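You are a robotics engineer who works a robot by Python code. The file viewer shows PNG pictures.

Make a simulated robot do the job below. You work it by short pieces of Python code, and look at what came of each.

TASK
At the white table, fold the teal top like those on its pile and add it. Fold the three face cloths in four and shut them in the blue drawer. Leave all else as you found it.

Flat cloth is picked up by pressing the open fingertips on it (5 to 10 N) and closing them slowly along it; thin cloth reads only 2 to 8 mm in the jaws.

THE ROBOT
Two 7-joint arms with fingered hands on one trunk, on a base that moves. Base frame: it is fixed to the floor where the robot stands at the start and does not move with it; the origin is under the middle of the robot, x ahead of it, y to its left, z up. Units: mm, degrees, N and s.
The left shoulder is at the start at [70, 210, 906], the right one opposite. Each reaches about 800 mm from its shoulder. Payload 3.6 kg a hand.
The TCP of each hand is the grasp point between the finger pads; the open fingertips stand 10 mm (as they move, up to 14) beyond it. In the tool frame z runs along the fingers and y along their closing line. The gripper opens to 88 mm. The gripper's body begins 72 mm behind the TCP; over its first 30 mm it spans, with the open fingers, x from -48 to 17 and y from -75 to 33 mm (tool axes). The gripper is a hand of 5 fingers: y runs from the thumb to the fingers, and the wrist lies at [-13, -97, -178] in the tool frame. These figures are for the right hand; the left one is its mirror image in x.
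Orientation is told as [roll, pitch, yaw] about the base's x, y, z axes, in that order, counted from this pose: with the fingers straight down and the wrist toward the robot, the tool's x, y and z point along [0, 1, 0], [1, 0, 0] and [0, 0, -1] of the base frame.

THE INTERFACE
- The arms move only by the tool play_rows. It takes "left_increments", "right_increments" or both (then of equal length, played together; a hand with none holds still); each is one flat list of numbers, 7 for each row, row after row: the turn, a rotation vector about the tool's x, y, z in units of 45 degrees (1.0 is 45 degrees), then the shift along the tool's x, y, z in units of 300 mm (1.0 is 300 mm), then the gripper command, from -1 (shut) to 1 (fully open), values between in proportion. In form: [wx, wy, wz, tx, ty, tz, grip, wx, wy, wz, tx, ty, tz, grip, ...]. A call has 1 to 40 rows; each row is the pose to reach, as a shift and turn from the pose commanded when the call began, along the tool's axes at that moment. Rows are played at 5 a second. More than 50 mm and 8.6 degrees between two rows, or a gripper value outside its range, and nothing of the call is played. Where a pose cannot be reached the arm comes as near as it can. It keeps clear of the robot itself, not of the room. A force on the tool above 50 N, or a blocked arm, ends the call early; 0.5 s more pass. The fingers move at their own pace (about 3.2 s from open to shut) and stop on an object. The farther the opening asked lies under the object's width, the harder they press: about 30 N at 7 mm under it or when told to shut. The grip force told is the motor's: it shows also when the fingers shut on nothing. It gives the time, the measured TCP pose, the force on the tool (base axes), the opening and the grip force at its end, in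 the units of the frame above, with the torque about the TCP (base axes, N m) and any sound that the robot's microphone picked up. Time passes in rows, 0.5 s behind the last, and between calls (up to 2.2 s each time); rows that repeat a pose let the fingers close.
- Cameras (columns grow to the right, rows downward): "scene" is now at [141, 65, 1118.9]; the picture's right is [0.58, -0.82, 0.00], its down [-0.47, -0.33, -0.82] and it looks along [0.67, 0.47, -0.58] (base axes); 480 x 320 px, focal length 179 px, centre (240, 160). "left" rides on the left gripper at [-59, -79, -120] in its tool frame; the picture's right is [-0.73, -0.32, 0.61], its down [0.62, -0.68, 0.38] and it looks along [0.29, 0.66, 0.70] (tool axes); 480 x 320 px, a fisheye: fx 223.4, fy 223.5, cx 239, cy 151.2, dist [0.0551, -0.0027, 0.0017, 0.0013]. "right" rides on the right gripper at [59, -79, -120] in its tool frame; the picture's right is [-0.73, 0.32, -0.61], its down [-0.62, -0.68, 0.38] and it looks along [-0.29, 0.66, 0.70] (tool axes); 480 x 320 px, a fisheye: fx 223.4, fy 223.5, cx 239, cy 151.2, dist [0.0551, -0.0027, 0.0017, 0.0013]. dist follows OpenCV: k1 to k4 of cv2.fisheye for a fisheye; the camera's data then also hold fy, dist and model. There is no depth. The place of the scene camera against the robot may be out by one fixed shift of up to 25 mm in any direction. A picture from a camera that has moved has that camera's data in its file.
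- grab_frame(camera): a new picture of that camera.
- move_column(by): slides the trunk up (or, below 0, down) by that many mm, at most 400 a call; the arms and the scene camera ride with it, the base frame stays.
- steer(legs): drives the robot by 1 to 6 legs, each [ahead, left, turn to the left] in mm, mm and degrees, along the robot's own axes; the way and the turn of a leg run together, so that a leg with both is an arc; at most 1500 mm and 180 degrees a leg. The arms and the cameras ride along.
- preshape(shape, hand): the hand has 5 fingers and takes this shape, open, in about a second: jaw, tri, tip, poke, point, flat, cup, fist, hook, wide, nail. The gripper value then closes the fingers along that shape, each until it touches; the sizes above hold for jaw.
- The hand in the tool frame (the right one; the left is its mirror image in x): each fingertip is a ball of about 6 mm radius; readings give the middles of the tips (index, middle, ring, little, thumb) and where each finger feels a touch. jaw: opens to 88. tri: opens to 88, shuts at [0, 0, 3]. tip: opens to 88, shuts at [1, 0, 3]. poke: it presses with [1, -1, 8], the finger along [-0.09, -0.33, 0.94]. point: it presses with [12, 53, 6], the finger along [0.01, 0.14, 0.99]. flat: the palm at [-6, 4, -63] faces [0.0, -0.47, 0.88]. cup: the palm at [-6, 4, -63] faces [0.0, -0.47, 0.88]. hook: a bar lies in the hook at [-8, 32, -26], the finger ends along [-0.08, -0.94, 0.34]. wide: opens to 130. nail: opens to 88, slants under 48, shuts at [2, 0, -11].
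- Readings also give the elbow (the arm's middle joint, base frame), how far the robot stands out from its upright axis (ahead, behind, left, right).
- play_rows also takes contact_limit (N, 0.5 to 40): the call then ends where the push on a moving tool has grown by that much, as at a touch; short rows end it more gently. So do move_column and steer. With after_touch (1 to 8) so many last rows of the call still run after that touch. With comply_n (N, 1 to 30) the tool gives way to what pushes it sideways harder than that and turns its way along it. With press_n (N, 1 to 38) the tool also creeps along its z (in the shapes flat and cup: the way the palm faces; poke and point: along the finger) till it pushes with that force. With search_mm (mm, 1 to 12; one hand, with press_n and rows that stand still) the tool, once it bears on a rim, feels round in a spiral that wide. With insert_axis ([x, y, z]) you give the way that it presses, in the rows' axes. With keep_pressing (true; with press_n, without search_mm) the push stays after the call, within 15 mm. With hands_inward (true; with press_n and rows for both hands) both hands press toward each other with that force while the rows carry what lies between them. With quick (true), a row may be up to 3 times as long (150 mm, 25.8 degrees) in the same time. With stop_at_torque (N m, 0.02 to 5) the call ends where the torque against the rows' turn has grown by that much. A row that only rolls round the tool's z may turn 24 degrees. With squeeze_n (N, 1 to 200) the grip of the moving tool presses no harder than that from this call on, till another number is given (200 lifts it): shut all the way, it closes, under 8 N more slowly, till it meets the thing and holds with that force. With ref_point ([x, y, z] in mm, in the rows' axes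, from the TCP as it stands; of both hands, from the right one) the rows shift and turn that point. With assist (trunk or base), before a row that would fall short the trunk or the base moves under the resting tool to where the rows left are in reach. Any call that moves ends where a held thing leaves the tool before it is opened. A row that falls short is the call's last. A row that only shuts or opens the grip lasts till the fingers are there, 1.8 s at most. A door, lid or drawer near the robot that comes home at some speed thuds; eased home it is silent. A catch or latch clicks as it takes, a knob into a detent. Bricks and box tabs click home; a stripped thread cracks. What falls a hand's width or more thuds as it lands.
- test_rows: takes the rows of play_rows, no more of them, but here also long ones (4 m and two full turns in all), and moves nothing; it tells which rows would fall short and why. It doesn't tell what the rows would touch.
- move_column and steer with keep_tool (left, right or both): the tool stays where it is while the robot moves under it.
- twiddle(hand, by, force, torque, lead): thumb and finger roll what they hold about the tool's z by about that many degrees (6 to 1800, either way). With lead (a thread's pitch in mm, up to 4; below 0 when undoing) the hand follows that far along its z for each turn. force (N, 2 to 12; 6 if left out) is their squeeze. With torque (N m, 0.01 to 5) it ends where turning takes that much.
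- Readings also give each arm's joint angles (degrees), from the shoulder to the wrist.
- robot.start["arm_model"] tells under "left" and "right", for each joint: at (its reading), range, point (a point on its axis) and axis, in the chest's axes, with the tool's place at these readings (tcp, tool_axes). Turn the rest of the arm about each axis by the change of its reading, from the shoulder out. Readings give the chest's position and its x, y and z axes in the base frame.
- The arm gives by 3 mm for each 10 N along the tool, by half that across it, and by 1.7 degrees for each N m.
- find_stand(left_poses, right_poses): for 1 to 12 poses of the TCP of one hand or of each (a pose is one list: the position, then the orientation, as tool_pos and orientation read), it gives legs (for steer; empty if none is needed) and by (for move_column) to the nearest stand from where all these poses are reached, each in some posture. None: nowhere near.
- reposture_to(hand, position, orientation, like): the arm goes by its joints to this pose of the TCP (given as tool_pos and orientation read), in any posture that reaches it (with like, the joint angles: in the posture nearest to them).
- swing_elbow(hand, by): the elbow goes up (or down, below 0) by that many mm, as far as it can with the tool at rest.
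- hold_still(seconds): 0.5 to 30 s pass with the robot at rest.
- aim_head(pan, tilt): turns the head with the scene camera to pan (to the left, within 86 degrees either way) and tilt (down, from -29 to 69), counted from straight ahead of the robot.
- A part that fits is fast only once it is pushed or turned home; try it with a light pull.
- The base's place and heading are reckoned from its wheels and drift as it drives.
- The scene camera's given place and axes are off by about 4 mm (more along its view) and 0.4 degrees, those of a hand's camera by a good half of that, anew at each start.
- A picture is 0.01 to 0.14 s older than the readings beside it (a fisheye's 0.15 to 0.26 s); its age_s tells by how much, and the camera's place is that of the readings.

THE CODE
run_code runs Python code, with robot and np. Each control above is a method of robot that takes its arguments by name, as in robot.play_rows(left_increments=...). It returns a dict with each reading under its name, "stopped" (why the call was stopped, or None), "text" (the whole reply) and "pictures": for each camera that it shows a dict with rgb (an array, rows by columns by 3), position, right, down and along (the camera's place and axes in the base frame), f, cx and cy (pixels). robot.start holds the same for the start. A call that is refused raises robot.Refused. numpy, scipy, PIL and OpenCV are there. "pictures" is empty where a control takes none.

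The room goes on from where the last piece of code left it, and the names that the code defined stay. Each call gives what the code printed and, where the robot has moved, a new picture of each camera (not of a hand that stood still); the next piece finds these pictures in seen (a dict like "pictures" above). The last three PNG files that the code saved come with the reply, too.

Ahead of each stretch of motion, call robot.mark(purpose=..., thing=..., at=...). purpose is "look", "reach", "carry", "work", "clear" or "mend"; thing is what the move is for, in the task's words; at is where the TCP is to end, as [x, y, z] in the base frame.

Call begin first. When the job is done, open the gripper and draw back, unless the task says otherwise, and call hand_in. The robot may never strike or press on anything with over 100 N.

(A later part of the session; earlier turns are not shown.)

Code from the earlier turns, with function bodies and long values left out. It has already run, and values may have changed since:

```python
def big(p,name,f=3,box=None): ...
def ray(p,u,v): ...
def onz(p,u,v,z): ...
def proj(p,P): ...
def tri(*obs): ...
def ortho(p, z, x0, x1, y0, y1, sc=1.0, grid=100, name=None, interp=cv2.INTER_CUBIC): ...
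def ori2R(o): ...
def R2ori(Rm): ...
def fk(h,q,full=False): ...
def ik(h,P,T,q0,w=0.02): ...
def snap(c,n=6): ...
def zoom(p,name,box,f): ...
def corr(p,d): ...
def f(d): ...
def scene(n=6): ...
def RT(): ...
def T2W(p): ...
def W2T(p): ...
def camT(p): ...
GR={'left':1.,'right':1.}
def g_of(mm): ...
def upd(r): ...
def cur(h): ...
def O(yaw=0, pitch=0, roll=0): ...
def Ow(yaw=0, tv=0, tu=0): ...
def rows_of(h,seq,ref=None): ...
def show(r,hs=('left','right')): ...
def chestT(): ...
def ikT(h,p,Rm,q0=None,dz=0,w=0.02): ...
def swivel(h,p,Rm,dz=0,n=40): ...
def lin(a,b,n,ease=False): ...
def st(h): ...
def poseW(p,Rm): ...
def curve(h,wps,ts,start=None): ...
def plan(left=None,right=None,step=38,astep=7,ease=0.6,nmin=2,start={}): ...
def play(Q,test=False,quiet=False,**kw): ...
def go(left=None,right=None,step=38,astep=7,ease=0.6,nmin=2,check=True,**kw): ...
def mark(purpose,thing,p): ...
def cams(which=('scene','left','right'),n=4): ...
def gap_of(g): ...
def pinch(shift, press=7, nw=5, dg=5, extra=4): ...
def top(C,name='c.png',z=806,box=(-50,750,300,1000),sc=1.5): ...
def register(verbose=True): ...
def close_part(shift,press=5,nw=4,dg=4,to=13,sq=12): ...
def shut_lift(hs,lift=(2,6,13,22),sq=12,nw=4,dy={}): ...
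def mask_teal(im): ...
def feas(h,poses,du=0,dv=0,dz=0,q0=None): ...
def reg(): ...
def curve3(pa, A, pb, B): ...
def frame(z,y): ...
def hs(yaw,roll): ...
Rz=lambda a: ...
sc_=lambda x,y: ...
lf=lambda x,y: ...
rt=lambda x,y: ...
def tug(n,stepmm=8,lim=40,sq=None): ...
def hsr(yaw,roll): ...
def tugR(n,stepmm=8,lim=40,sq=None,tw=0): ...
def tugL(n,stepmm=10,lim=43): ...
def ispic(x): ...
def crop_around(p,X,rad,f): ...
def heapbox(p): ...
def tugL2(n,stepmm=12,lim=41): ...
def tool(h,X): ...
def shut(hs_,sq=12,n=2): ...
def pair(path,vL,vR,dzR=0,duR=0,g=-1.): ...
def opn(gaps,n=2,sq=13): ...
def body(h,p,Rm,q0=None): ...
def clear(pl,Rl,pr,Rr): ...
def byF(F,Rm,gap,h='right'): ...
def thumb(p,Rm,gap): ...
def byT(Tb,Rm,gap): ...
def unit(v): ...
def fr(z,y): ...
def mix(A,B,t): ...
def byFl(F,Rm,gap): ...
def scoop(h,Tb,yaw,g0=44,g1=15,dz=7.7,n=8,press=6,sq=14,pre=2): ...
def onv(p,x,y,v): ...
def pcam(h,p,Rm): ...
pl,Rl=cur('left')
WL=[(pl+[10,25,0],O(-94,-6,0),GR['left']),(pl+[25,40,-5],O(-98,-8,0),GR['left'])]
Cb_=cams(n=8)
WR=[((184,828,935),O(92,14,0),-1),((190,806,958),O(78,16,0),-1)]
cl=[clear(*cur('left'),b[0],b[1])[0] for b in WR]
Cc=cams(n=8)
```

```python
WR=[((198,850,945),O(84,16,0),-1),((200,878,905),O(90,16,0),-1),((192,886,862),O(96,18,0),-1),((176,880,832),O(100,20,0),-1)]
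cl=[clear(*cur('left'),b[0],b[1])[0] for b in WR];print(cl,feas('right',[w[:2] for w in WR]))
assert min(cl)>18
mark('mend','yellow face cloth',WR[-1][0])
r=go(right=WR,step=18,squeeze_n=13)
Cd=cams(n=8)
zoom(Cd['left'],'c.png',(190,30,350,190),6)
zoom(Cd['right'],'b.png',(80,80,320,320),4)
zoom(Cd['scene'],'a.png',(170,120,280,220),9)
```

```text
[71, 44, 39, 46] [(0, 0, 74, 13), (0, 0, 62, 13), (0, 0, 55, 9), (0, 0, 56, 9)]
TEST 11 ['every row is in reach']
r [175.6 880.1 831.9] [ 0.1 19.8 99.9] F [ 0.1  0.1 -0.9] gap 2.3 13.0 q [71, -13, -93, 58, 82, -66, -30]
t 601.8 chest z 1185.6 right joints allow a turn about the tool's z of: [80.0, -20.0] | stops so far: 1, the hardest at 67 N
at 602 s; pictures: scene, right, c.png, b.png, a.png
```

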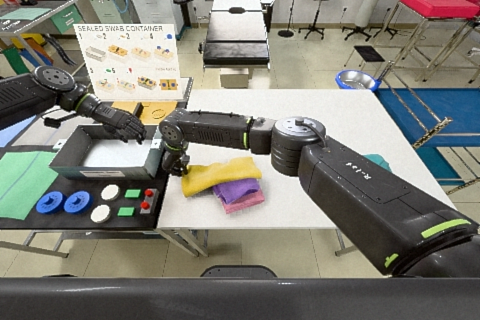

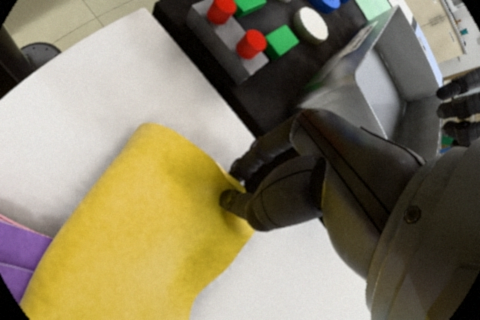

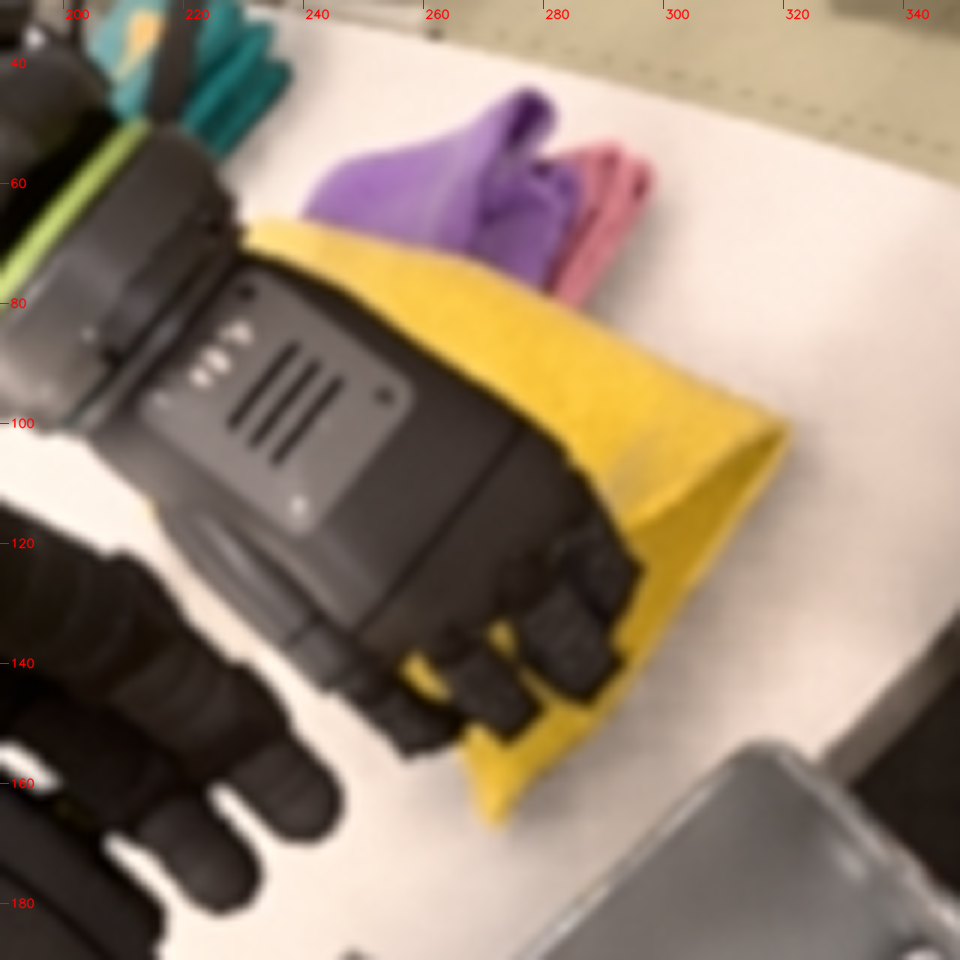

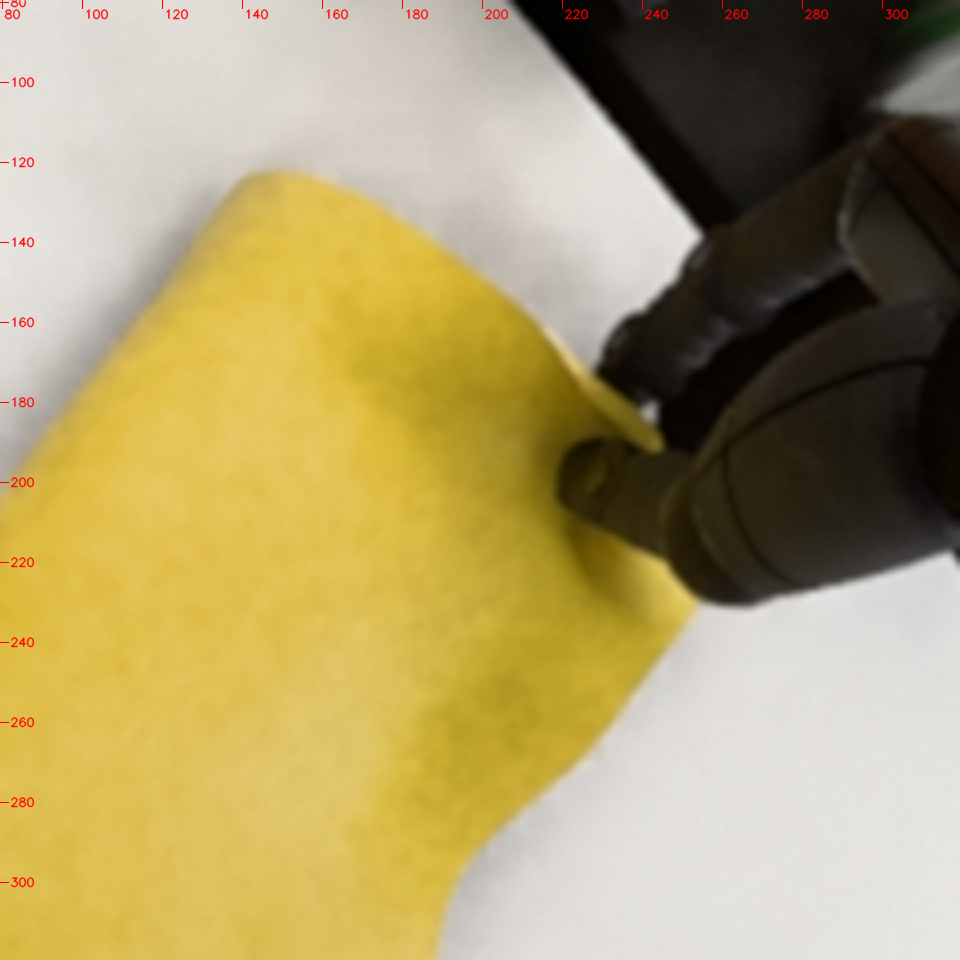

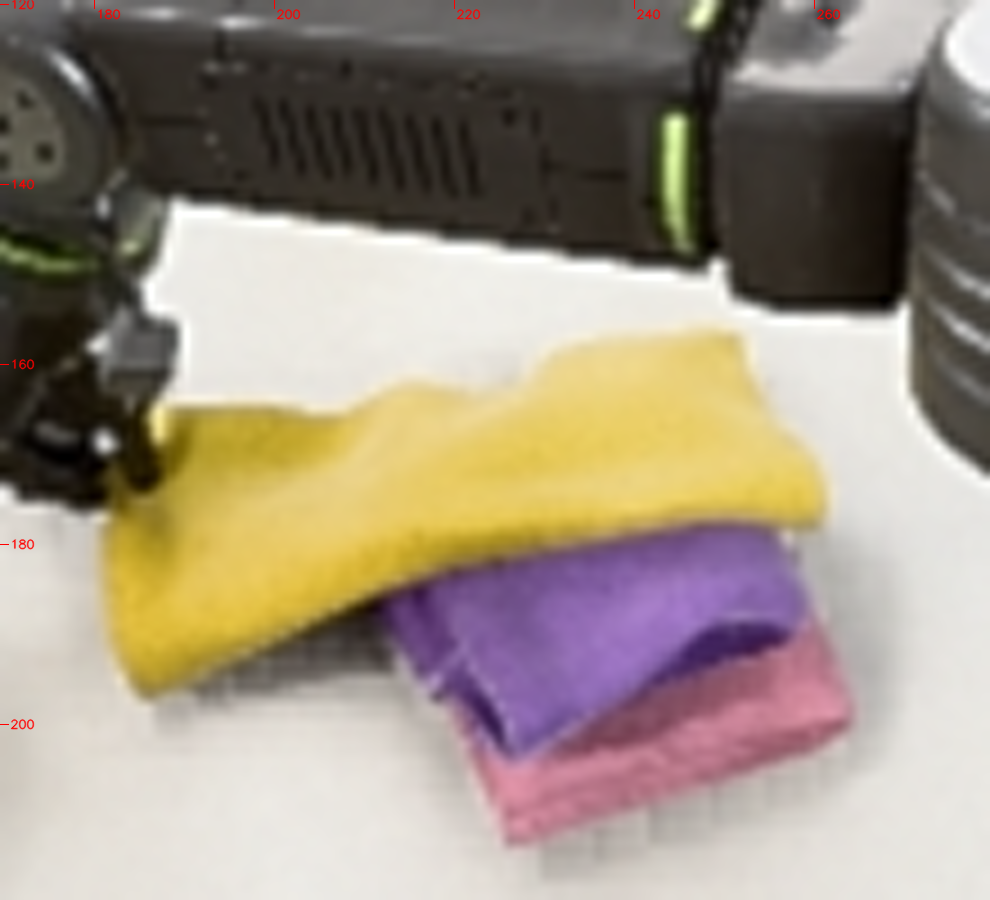

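```python
pr,Rr=cur('right');et=np.array([-.22,.975,0])
WR=[(pr+et*9+[0,0,-1],Rr,g_of(26)),(pr+et*26+[-3,0,6],O(102,16,0),g_of(34)),(pr+et*24+[-14,0,40],O(104,12,0),g_of(42))]
cl=[clear(*cur('left'),b[0],b[1])[0] for b in WR];print(cl,feas('right',[w[:2] for w in WR]))
assert min(cl)>18
mark('clear','yellow face cloth',WR[-1][0])
r=opn({'right':16},n=1)
r=go(right=WR,step=14)
Ce=cams(n=8)
zoom(Ce['left'],'c.png',(190,30,350,190),6)
zoom(Ce['right'],'b.png',(40,100,320,320),4)
zoom(Ce['scene'],'a.png',(170,120,280,220),9)
```

```text
[40, 29, 37] [(0, 0, 54, 7), (0, 0, 54, 7), (0, 0, 64, 11)]
right 16.9 [[4.6, 14.7, 2.6], [-8.7, 13.6, 2.4], [-22.9, 14.7, -0.5], [-36.7, 16.1, -9.6], [0.1, -15.4, 2.0]]
TEST 5 ['every row is in reach']
r [156.7 903.  871.6] [ -0.2  12.1 104.2] F [ 0.6  0.  -1.5] gap 40.9 0.1 q [71, -11, -88, 66, 84, -65, -31]
t 604.4 chest z 1185.6 right joints allow a turn about the tool's z of: [90.0, -30.0] | stops so far: 1, the hardest at 67 N
at 604 s; pictures: scene, right, c.png, b.png, a.png
```

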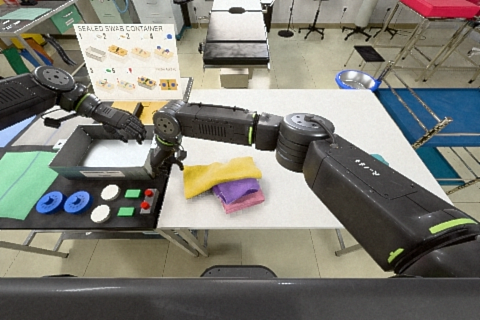

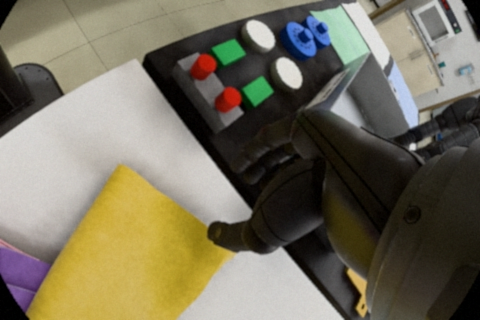

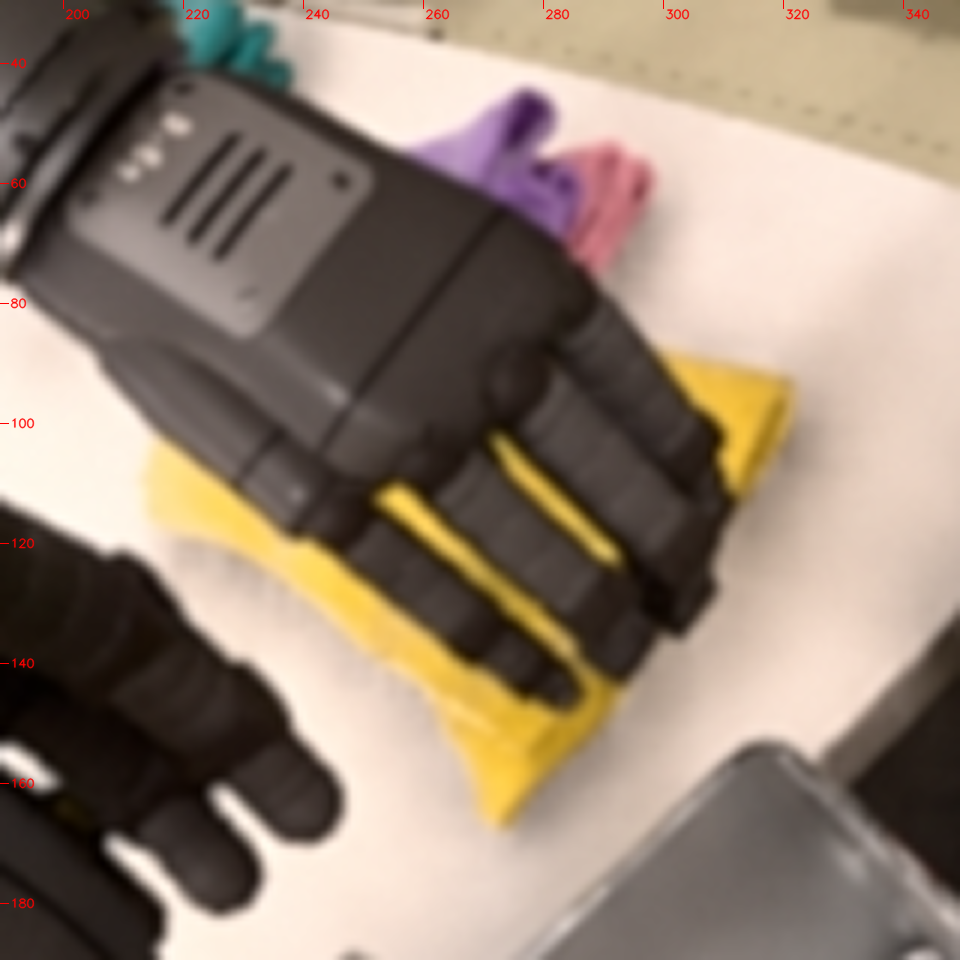

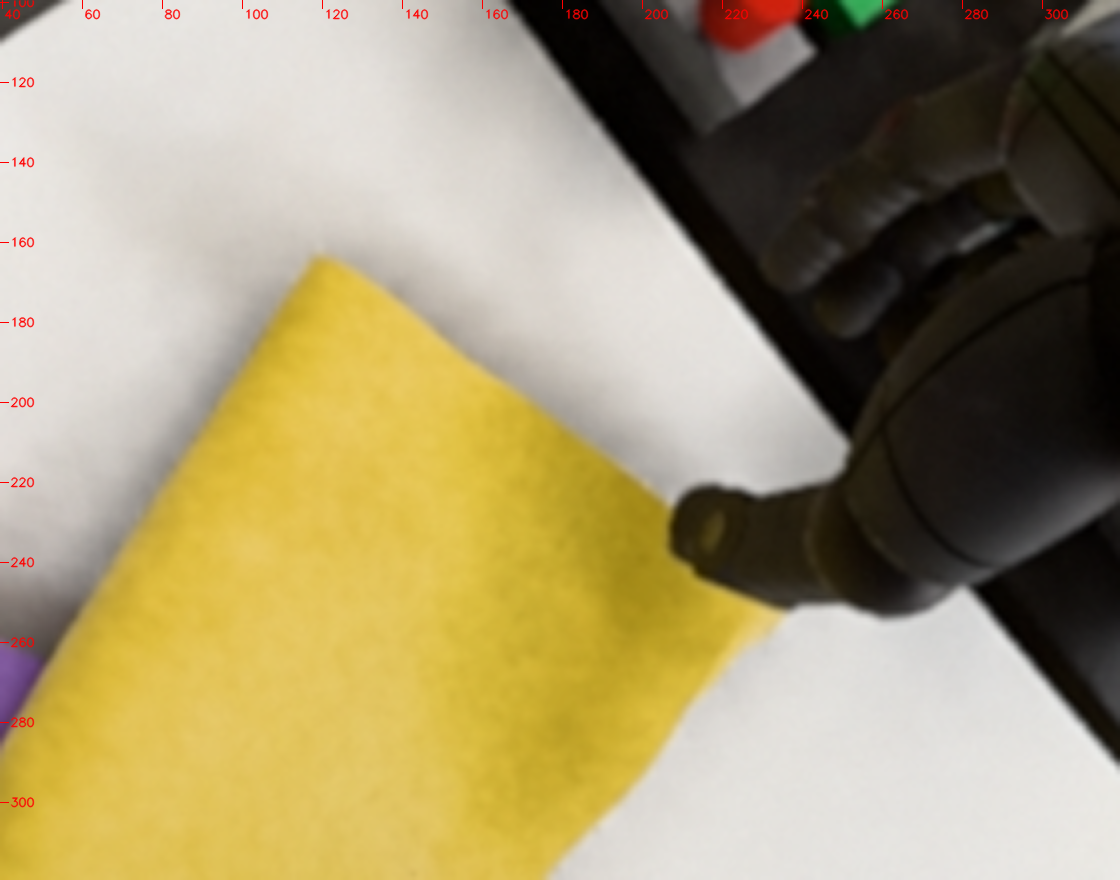

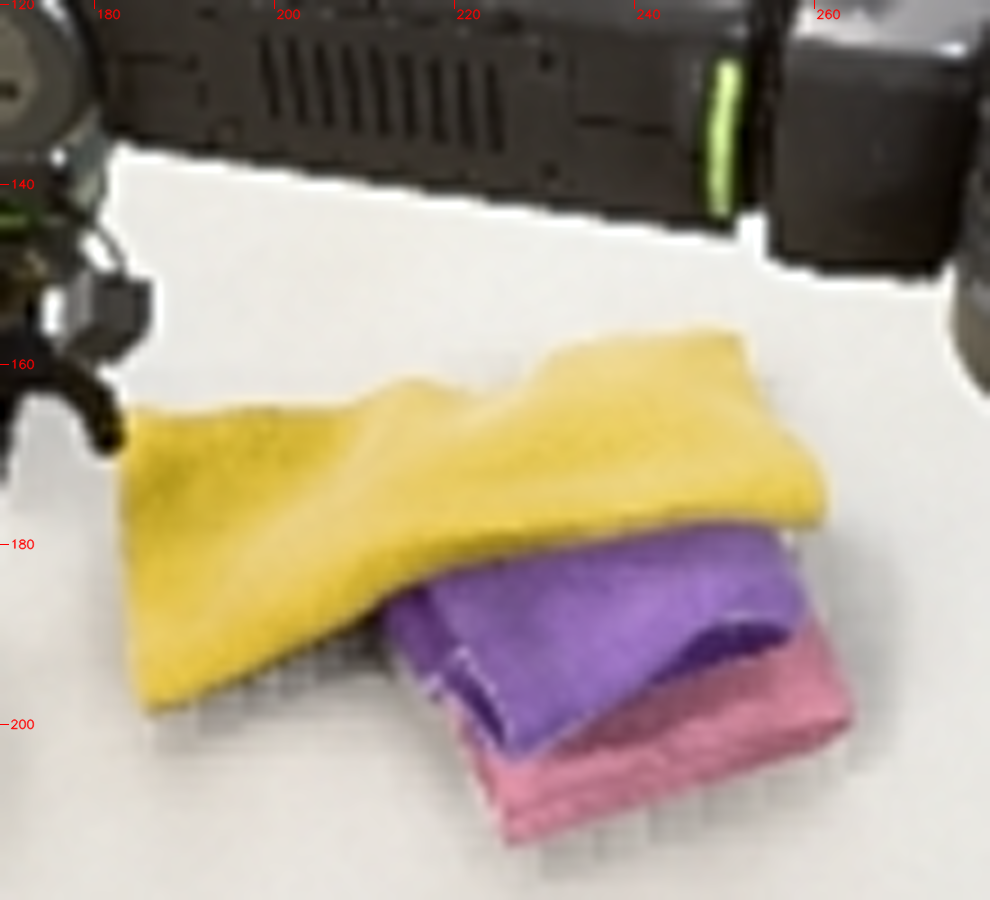

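```python
Le=Ce['left'];Re=Ce['right'];Se=Ce['scene']
zoom(Le,'a.png',(205,85,330,175),9)
print('fold end',tri((Le,321,93),(Re,119.5,163),(Se,186,198.5)))
print('C1',tri((Le,273,167),(Re,237,251.5)),onz(Le,273,167,806))
for z in (812,818,824): print('C2',z,onz(Le,277,156,z))
print('left edge',[onz(Re,*px,811) for px in [(135,172),(155,188),(180,207),(205,225)]])
print('near side',[x for x in curve3(Se,[(195,193),(205,188),(213,185),(220,183.5)],Re,[(119,163),(100,190),(80,222),(60,256),(40,286),(30,305)])])
print('far side',[x for x in curve3(Re,[(222,264),(210,280),(198,296),(180,315)],Se,[(183,165),(190,165),(197,164.5),(208,164.5),(215,162),(224,164)])])
print('right end',onz(Se,260,176,843),onz(Se,251,157,820))
print('pink',onz(Se,226.5,212.5,803),onz(Se,263.5,199,803))
```

```text
fold end (array([ 88.9, 864.1, 813.9]), [0.4, 0.6, 0.6])
C1 (array([223.1, 895.1, 808.2]), [2.2, 2.2]) [221.5 894.4 806. ]
C2 812 [205.6 889.8 812. ]
C2 818 [204.9 895.7 818. ]
C2 824 [204.2 901.7 824. ]
left edge [array([103.1, 870.6, 811. ]), array([124.5, 875.5, 811. ]), array([151.6, 881.7, 811. ]), array([180.1, 888.2, 811. ])]
near side [(array([ 99.9, 833.4, 830.1]), 0.1), (array([111.3, 800.8, 842.7]), 0.0), (array([118.4, 775.5, 848.9]), 0.2), (array([123.8, 753.6, 848.8]), 0.1)]
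far side [(array([224. , 875.6, 804.1]), 0.1), (array([224.2, 855.6, 806.2]), 0.0), (array([234.3, 836.4, 791.8]), 0.1), (array([230.2, 810.6, 798.1]), 0.0)]
right end [154.5 623.5 843. ] [248.9 648.4 820. ]
pink [ 45.9 732.4 803. ] [ 90.5 612.6 803. ]
at 604 s; pictures: a.png
```

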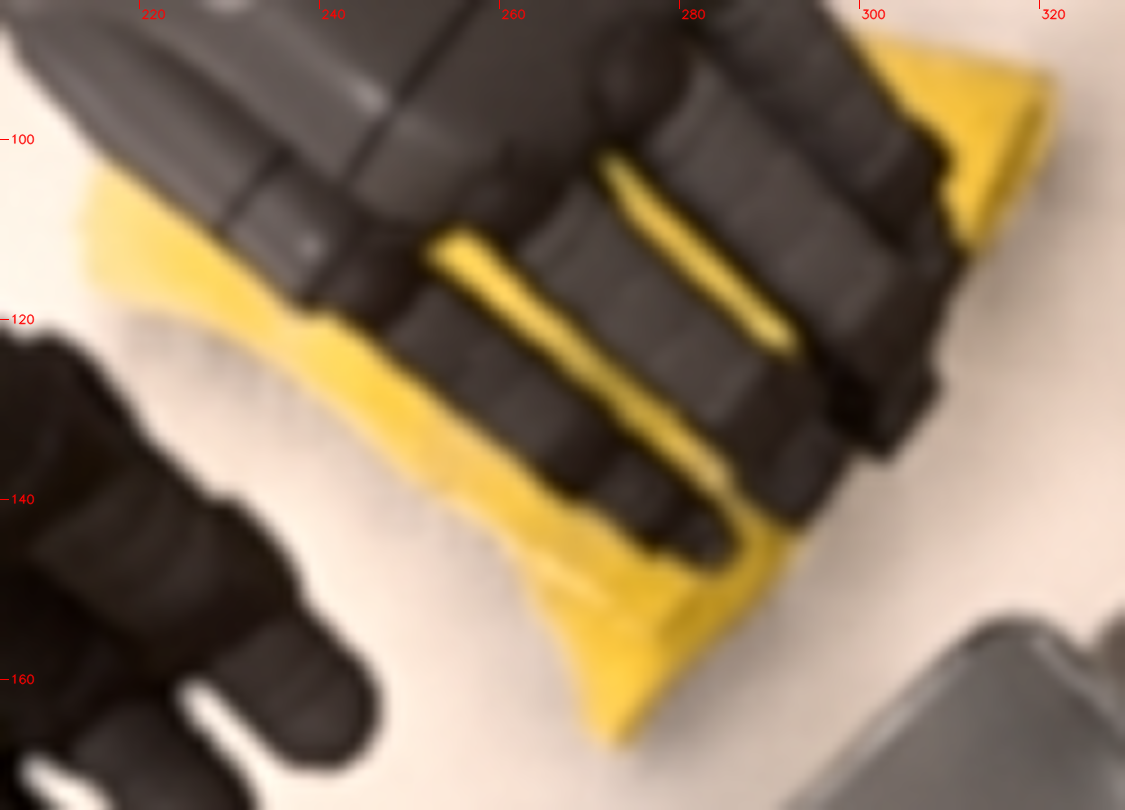

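```python
g0=40;s=g0+12;Rm=O(103,np.degrees(np.arcsin(7.7/s)),0);Tb=np.array([162.7,839.1,814.6])
p1=Tb-Rm@np.array([0,-s/2,3])
WR=[(p1+[-2,8,26],Rm,g_of(g0)),(p1+[0,0,1.5],Rm,g_of(g0))]
cl=[clear(*cur('left'),b[0],b[1])[0] for b in WR];print(cl,p1)
assert min(cl)>18
mark('reach','yellow face cloth',p1)
r=go(right=WR,step=16)
p,R_=cur('right');print([(p+R_@np.array(f)).round(1) for f in r['right_fingertips']])
Cf=cams(n=8)
zoom(Cf['left'],'c.png',(230,70,340,180),9)
zoom(Cf['right'],'b.png',(120,80,300,280),5)
```

```text
[73, 85] [156.8 864.6 813.7]
TEST 5 ['every row is in reach']
r [156.5 865.2 815.7] [  0.1   8.5 103.1] F [ 0.3  0.7 -0.3] gap 40.1 0.0 q [66, -2, -91, 71, 82, -58, -34]
t 605.9 chest z 1185.5 right joints allow a turn about the tool's z of: [100.0, -40.0] | stops so far: 1, the hardest at 67 N
[array([146.4, 888.7, 808.6]), array([160. , 891.8, 808.2]), array([173.4, 895.5, 811.4]), array([185.3, 901.5, 820.9]), array([162.4, 838.5, 817.9])]
at 606 s; pictures: scene, right, c.png, b.png
```

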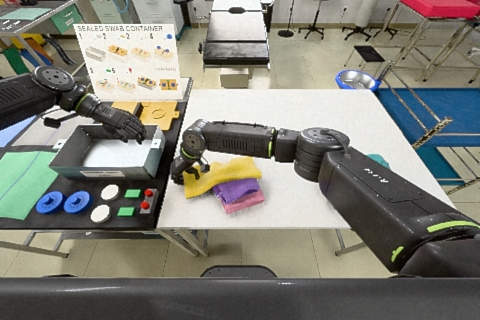

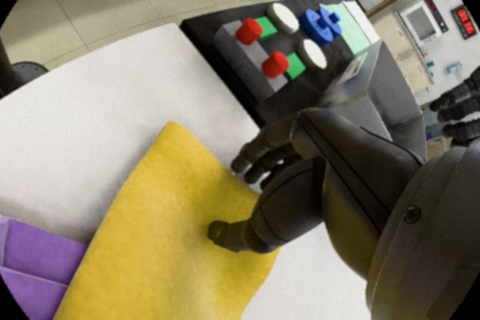

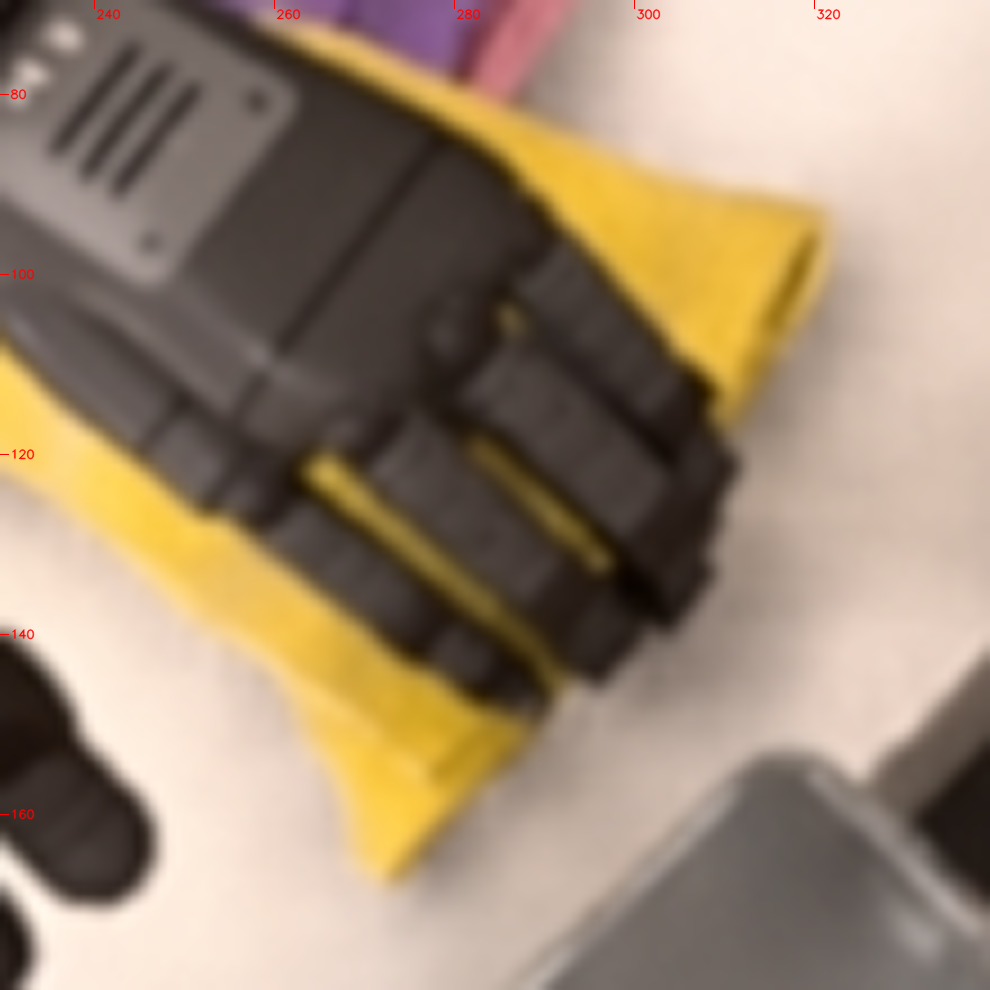

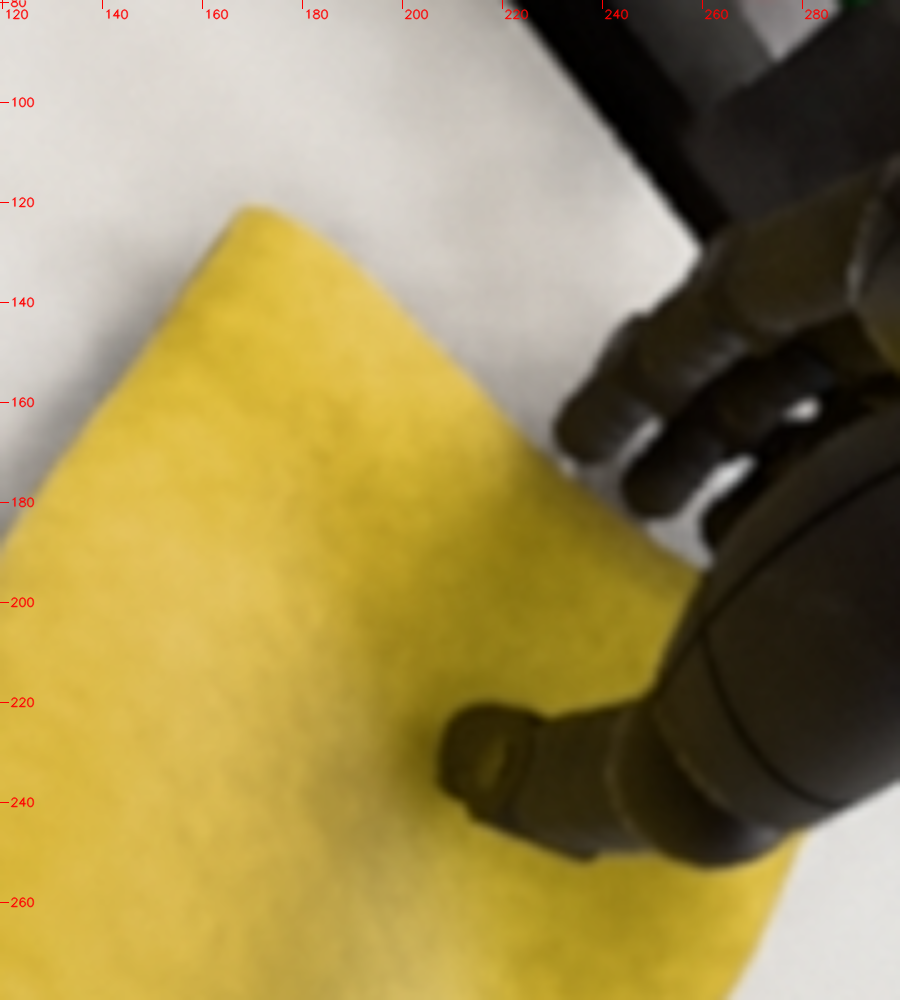

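```python
mark('work','yellow face cloth',Tb)
r=scoop('right',Tb,103,g0=40,g1=15,n=7,pre=3)
Cg=cams(n=8)
zoom(Cg['left'],'c.png',(230,70,340,180),9)
zoom(Cg['right'],'b.png',(150,110,300,260),6)
```

```text
r [158.7 853.1 812. ] [  0.3  16.2 103.2] F [-0.9  1.8  4.1] gap 13.7 1.6 q [68, -5, -94, 69, 80, -62, -31]
t 608.8 chest z 1185.4 right_touch: [[7.4, 11.0, 8.9], -, -, -, -] | right joints allow a turn about the tool's z of: [90.0, -30.0] | stops so far: 1, the hardest at 67 N
[array([151.3, 861.3, 805.5]), array([166. , 864.9, 805.8]), array([179.8, 865.7, 808.3]), array([191.5, 871.8, 818.8]), array([160.5, 843.1, 814. ])] [[7.4, 11.0, 8.9], None, None, None, None]
at 609 s; pictures: scene, right, c.png, b.png
```

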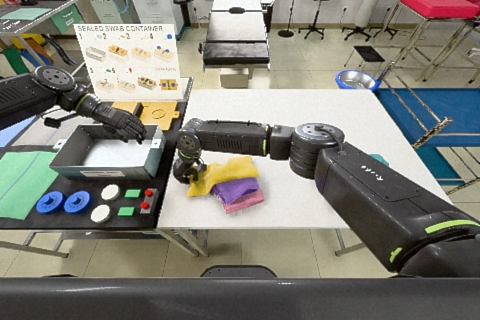

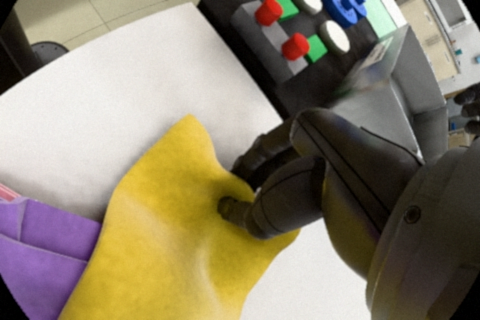

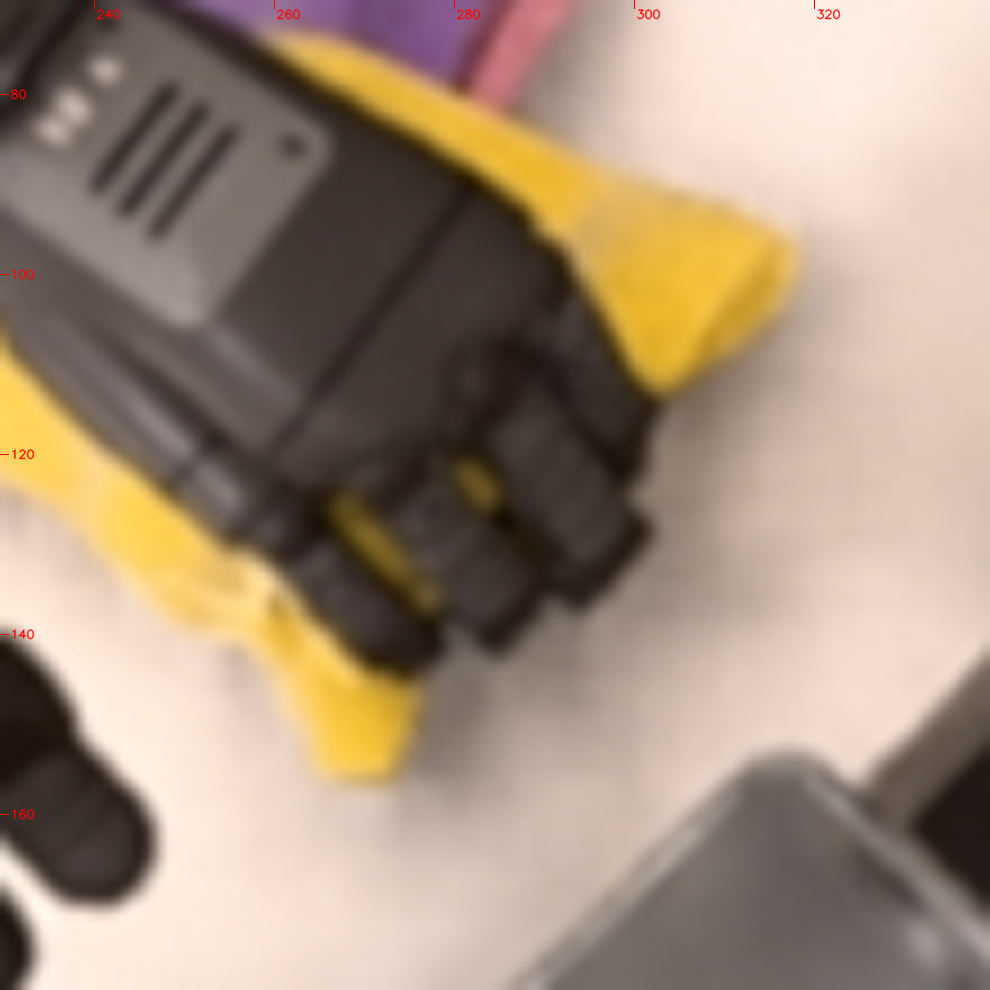

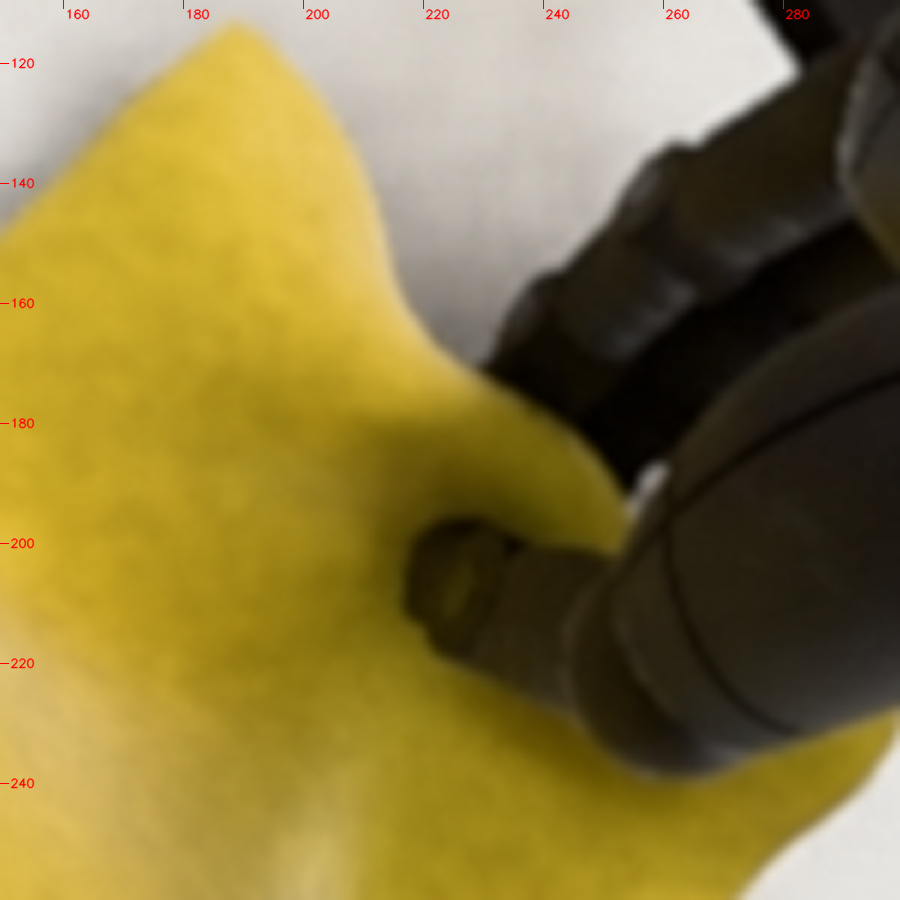

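```python
r=shut_lift(['right'],lift=(2,6,14,26),sq=14,nw=2)
WR=[((163,838,885),O(103,10,0),-1),((170,805,945),O(103,0,0),-1)]
print(feas('right',[w[:2] for w in WR]))
mark('work','yellow face cloth',WR[-1][0])
r=go(right=WR,step=22,squeeze_n=14)
Ch=cams(n=8)
zoom(Ch['left'],'c.png',(170,30,330,170),6)
zoom(Ch['right'],'b.png',(80,100,320,320),4)
zoom(Ch['scene'],'a.png',(170,120,280,220),9)
```

```text
r [157.8 858.5 834.6] [  0.2  16.3 103.1] F [ 0.5 -0.2 -1. ] gap 8.5 14.5 q [70, -5, -92, 71, 81, -65, -29]
t 610.8 chest z 1185.4 right joints allow a turn about the tool's z of: [90.0, -40.0] | stops so far: 1, the hardest at 67 N
[[6.1, 9.1, 3.0], [-8.9, 9.2, 2.6], [-24.3, 6.2, -0.1], [-36.2, 6.1, -9.8], [1.5, -7.9, 0.5]]
[(0, 0, 80, 15), (0, 0, 90, 16)]
TEST 6 ['every row is in reach']
r [169.4 805.8 945.6] [ -0.2   0.4 103. ] F [ 0.7 -0.1 -2. ] gap 6.8 13.7 q [73, 14, -79, 91, 91, -64, -32]
t 612.5 chest z 1186.2 right joints allow a turn about the tool's z of: [140.0, -60.0] | stops so far: 1, the hardest at 67 N
at 613 s; pictures: scene, right, c.png, b.png, a.png
```

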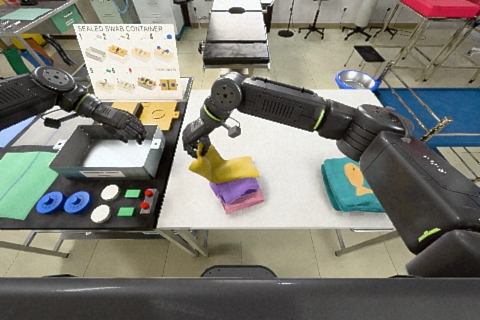

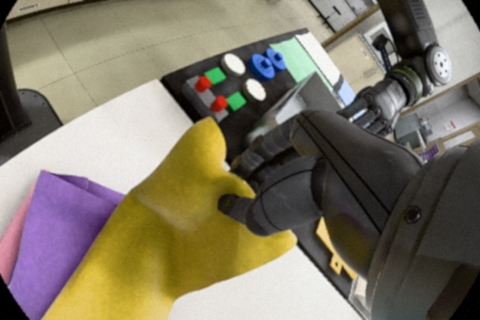

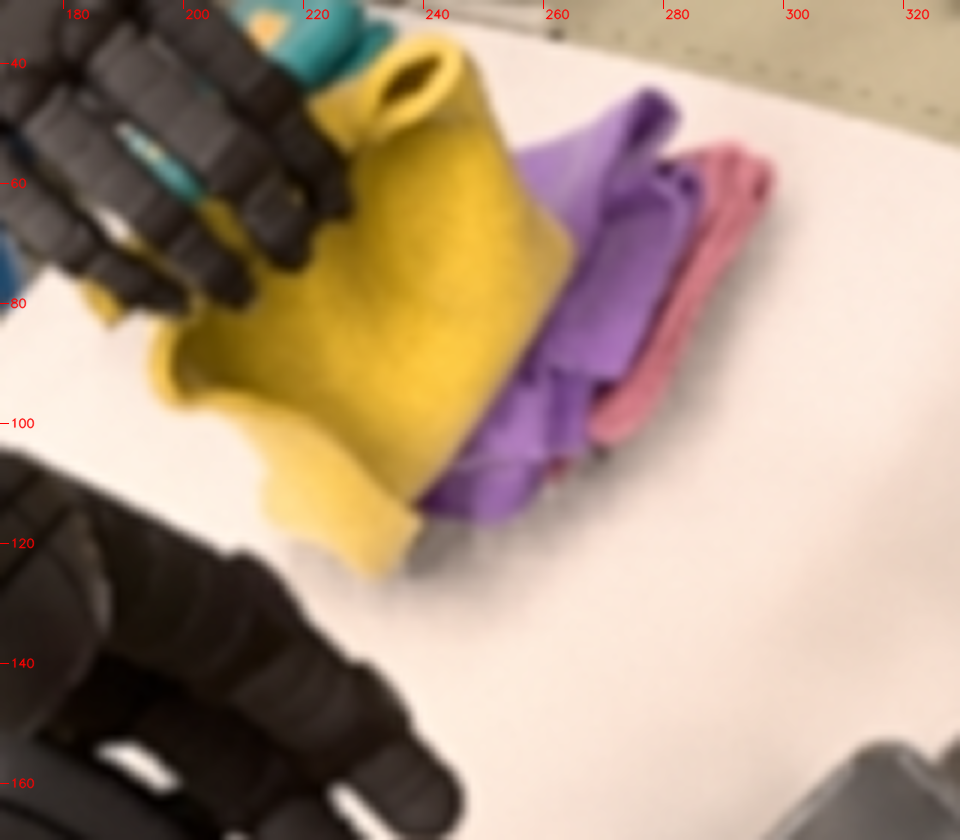

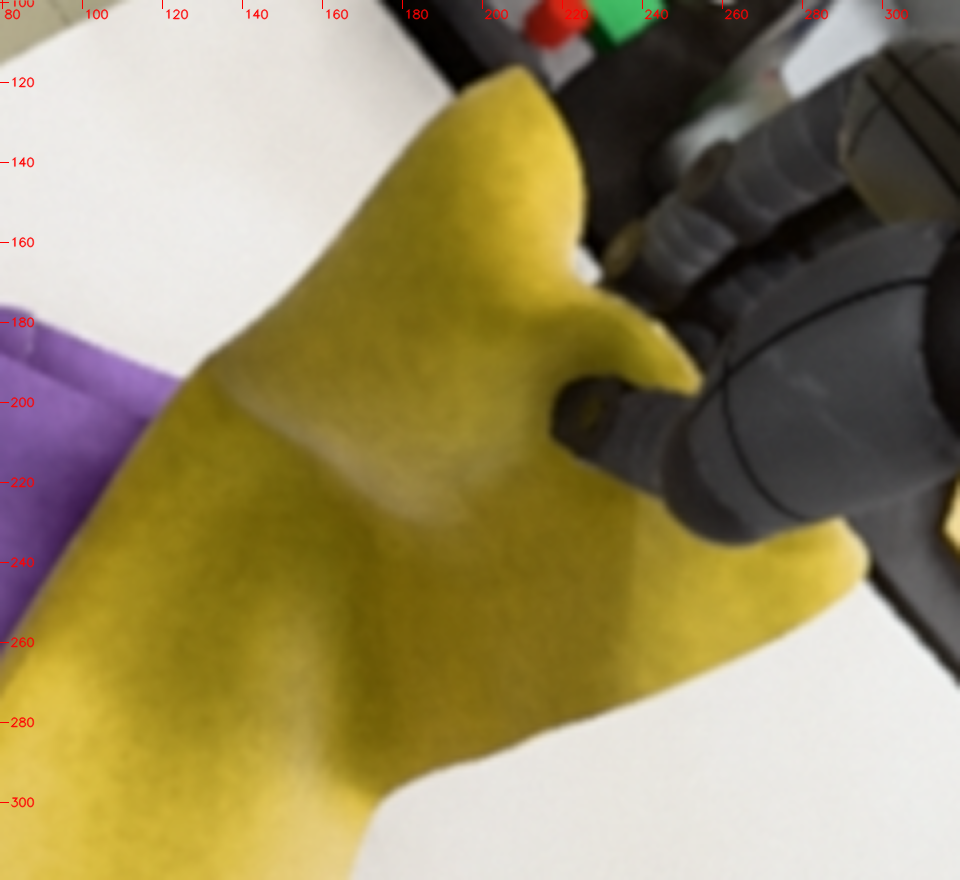

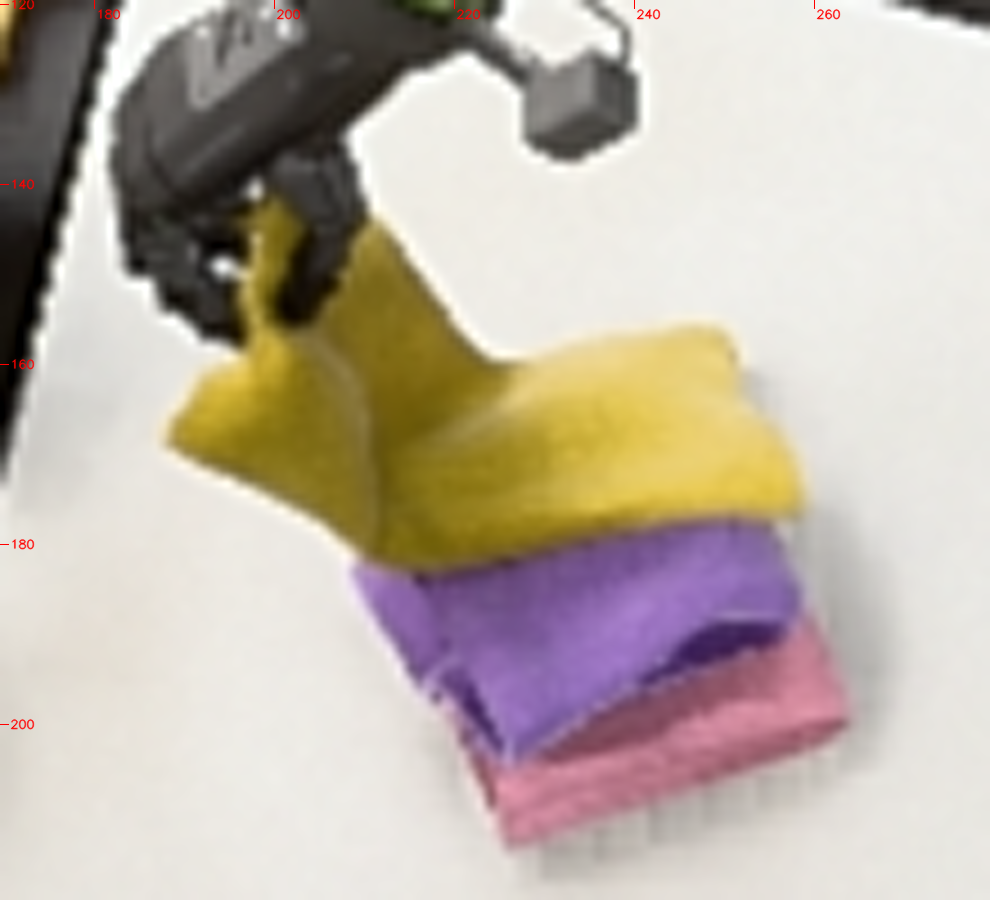

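```python
WR=[((181,752,962),O(103,-14,0),-1),((193,703,935),O(103,-28,0),-1),((201,671,882),O(103,-38,0),-1)]
print(feas('right',[w[:2] for w in WR]),(np.array(WR[-1][0])+WR[-1][1]@[-13,-97,-178]).round())
mark('work','yellow face cloth',WR[-1][0])
r=go(right=WR,step=22,squeeze_n=14)
Ci=cams(n=8)
zoom(Ci['left'],'c.png',(170,20,320,150),7)
zoom(Ci['right'],'b.png',(80,100,320,320),4)
zoom(Ci['scene'],'a.png',(190,120,290,220),9)
```

```text
[(0, 0, 95, 19), (0, 0, 90, 17), (0, 0, 77, 11)] [256. 493. 963.]
TEST 9 ['every row is in reach']
r [200.5 670.5 881.6] [  0.2 -38.2 102.8] F [ 1.1 -0.  -1.4] gap 6.8 13.4 q [43, 32, -55, 78, 127, -68, -88]
t 614.9 chest z 1185.7 right joints allow a turn about the tool's z of: [50.0, -30.0] | stops so far: 1, the hardest at 67 N
at 615 s; pictures: scene, right, c.png, b.png, a.png
```

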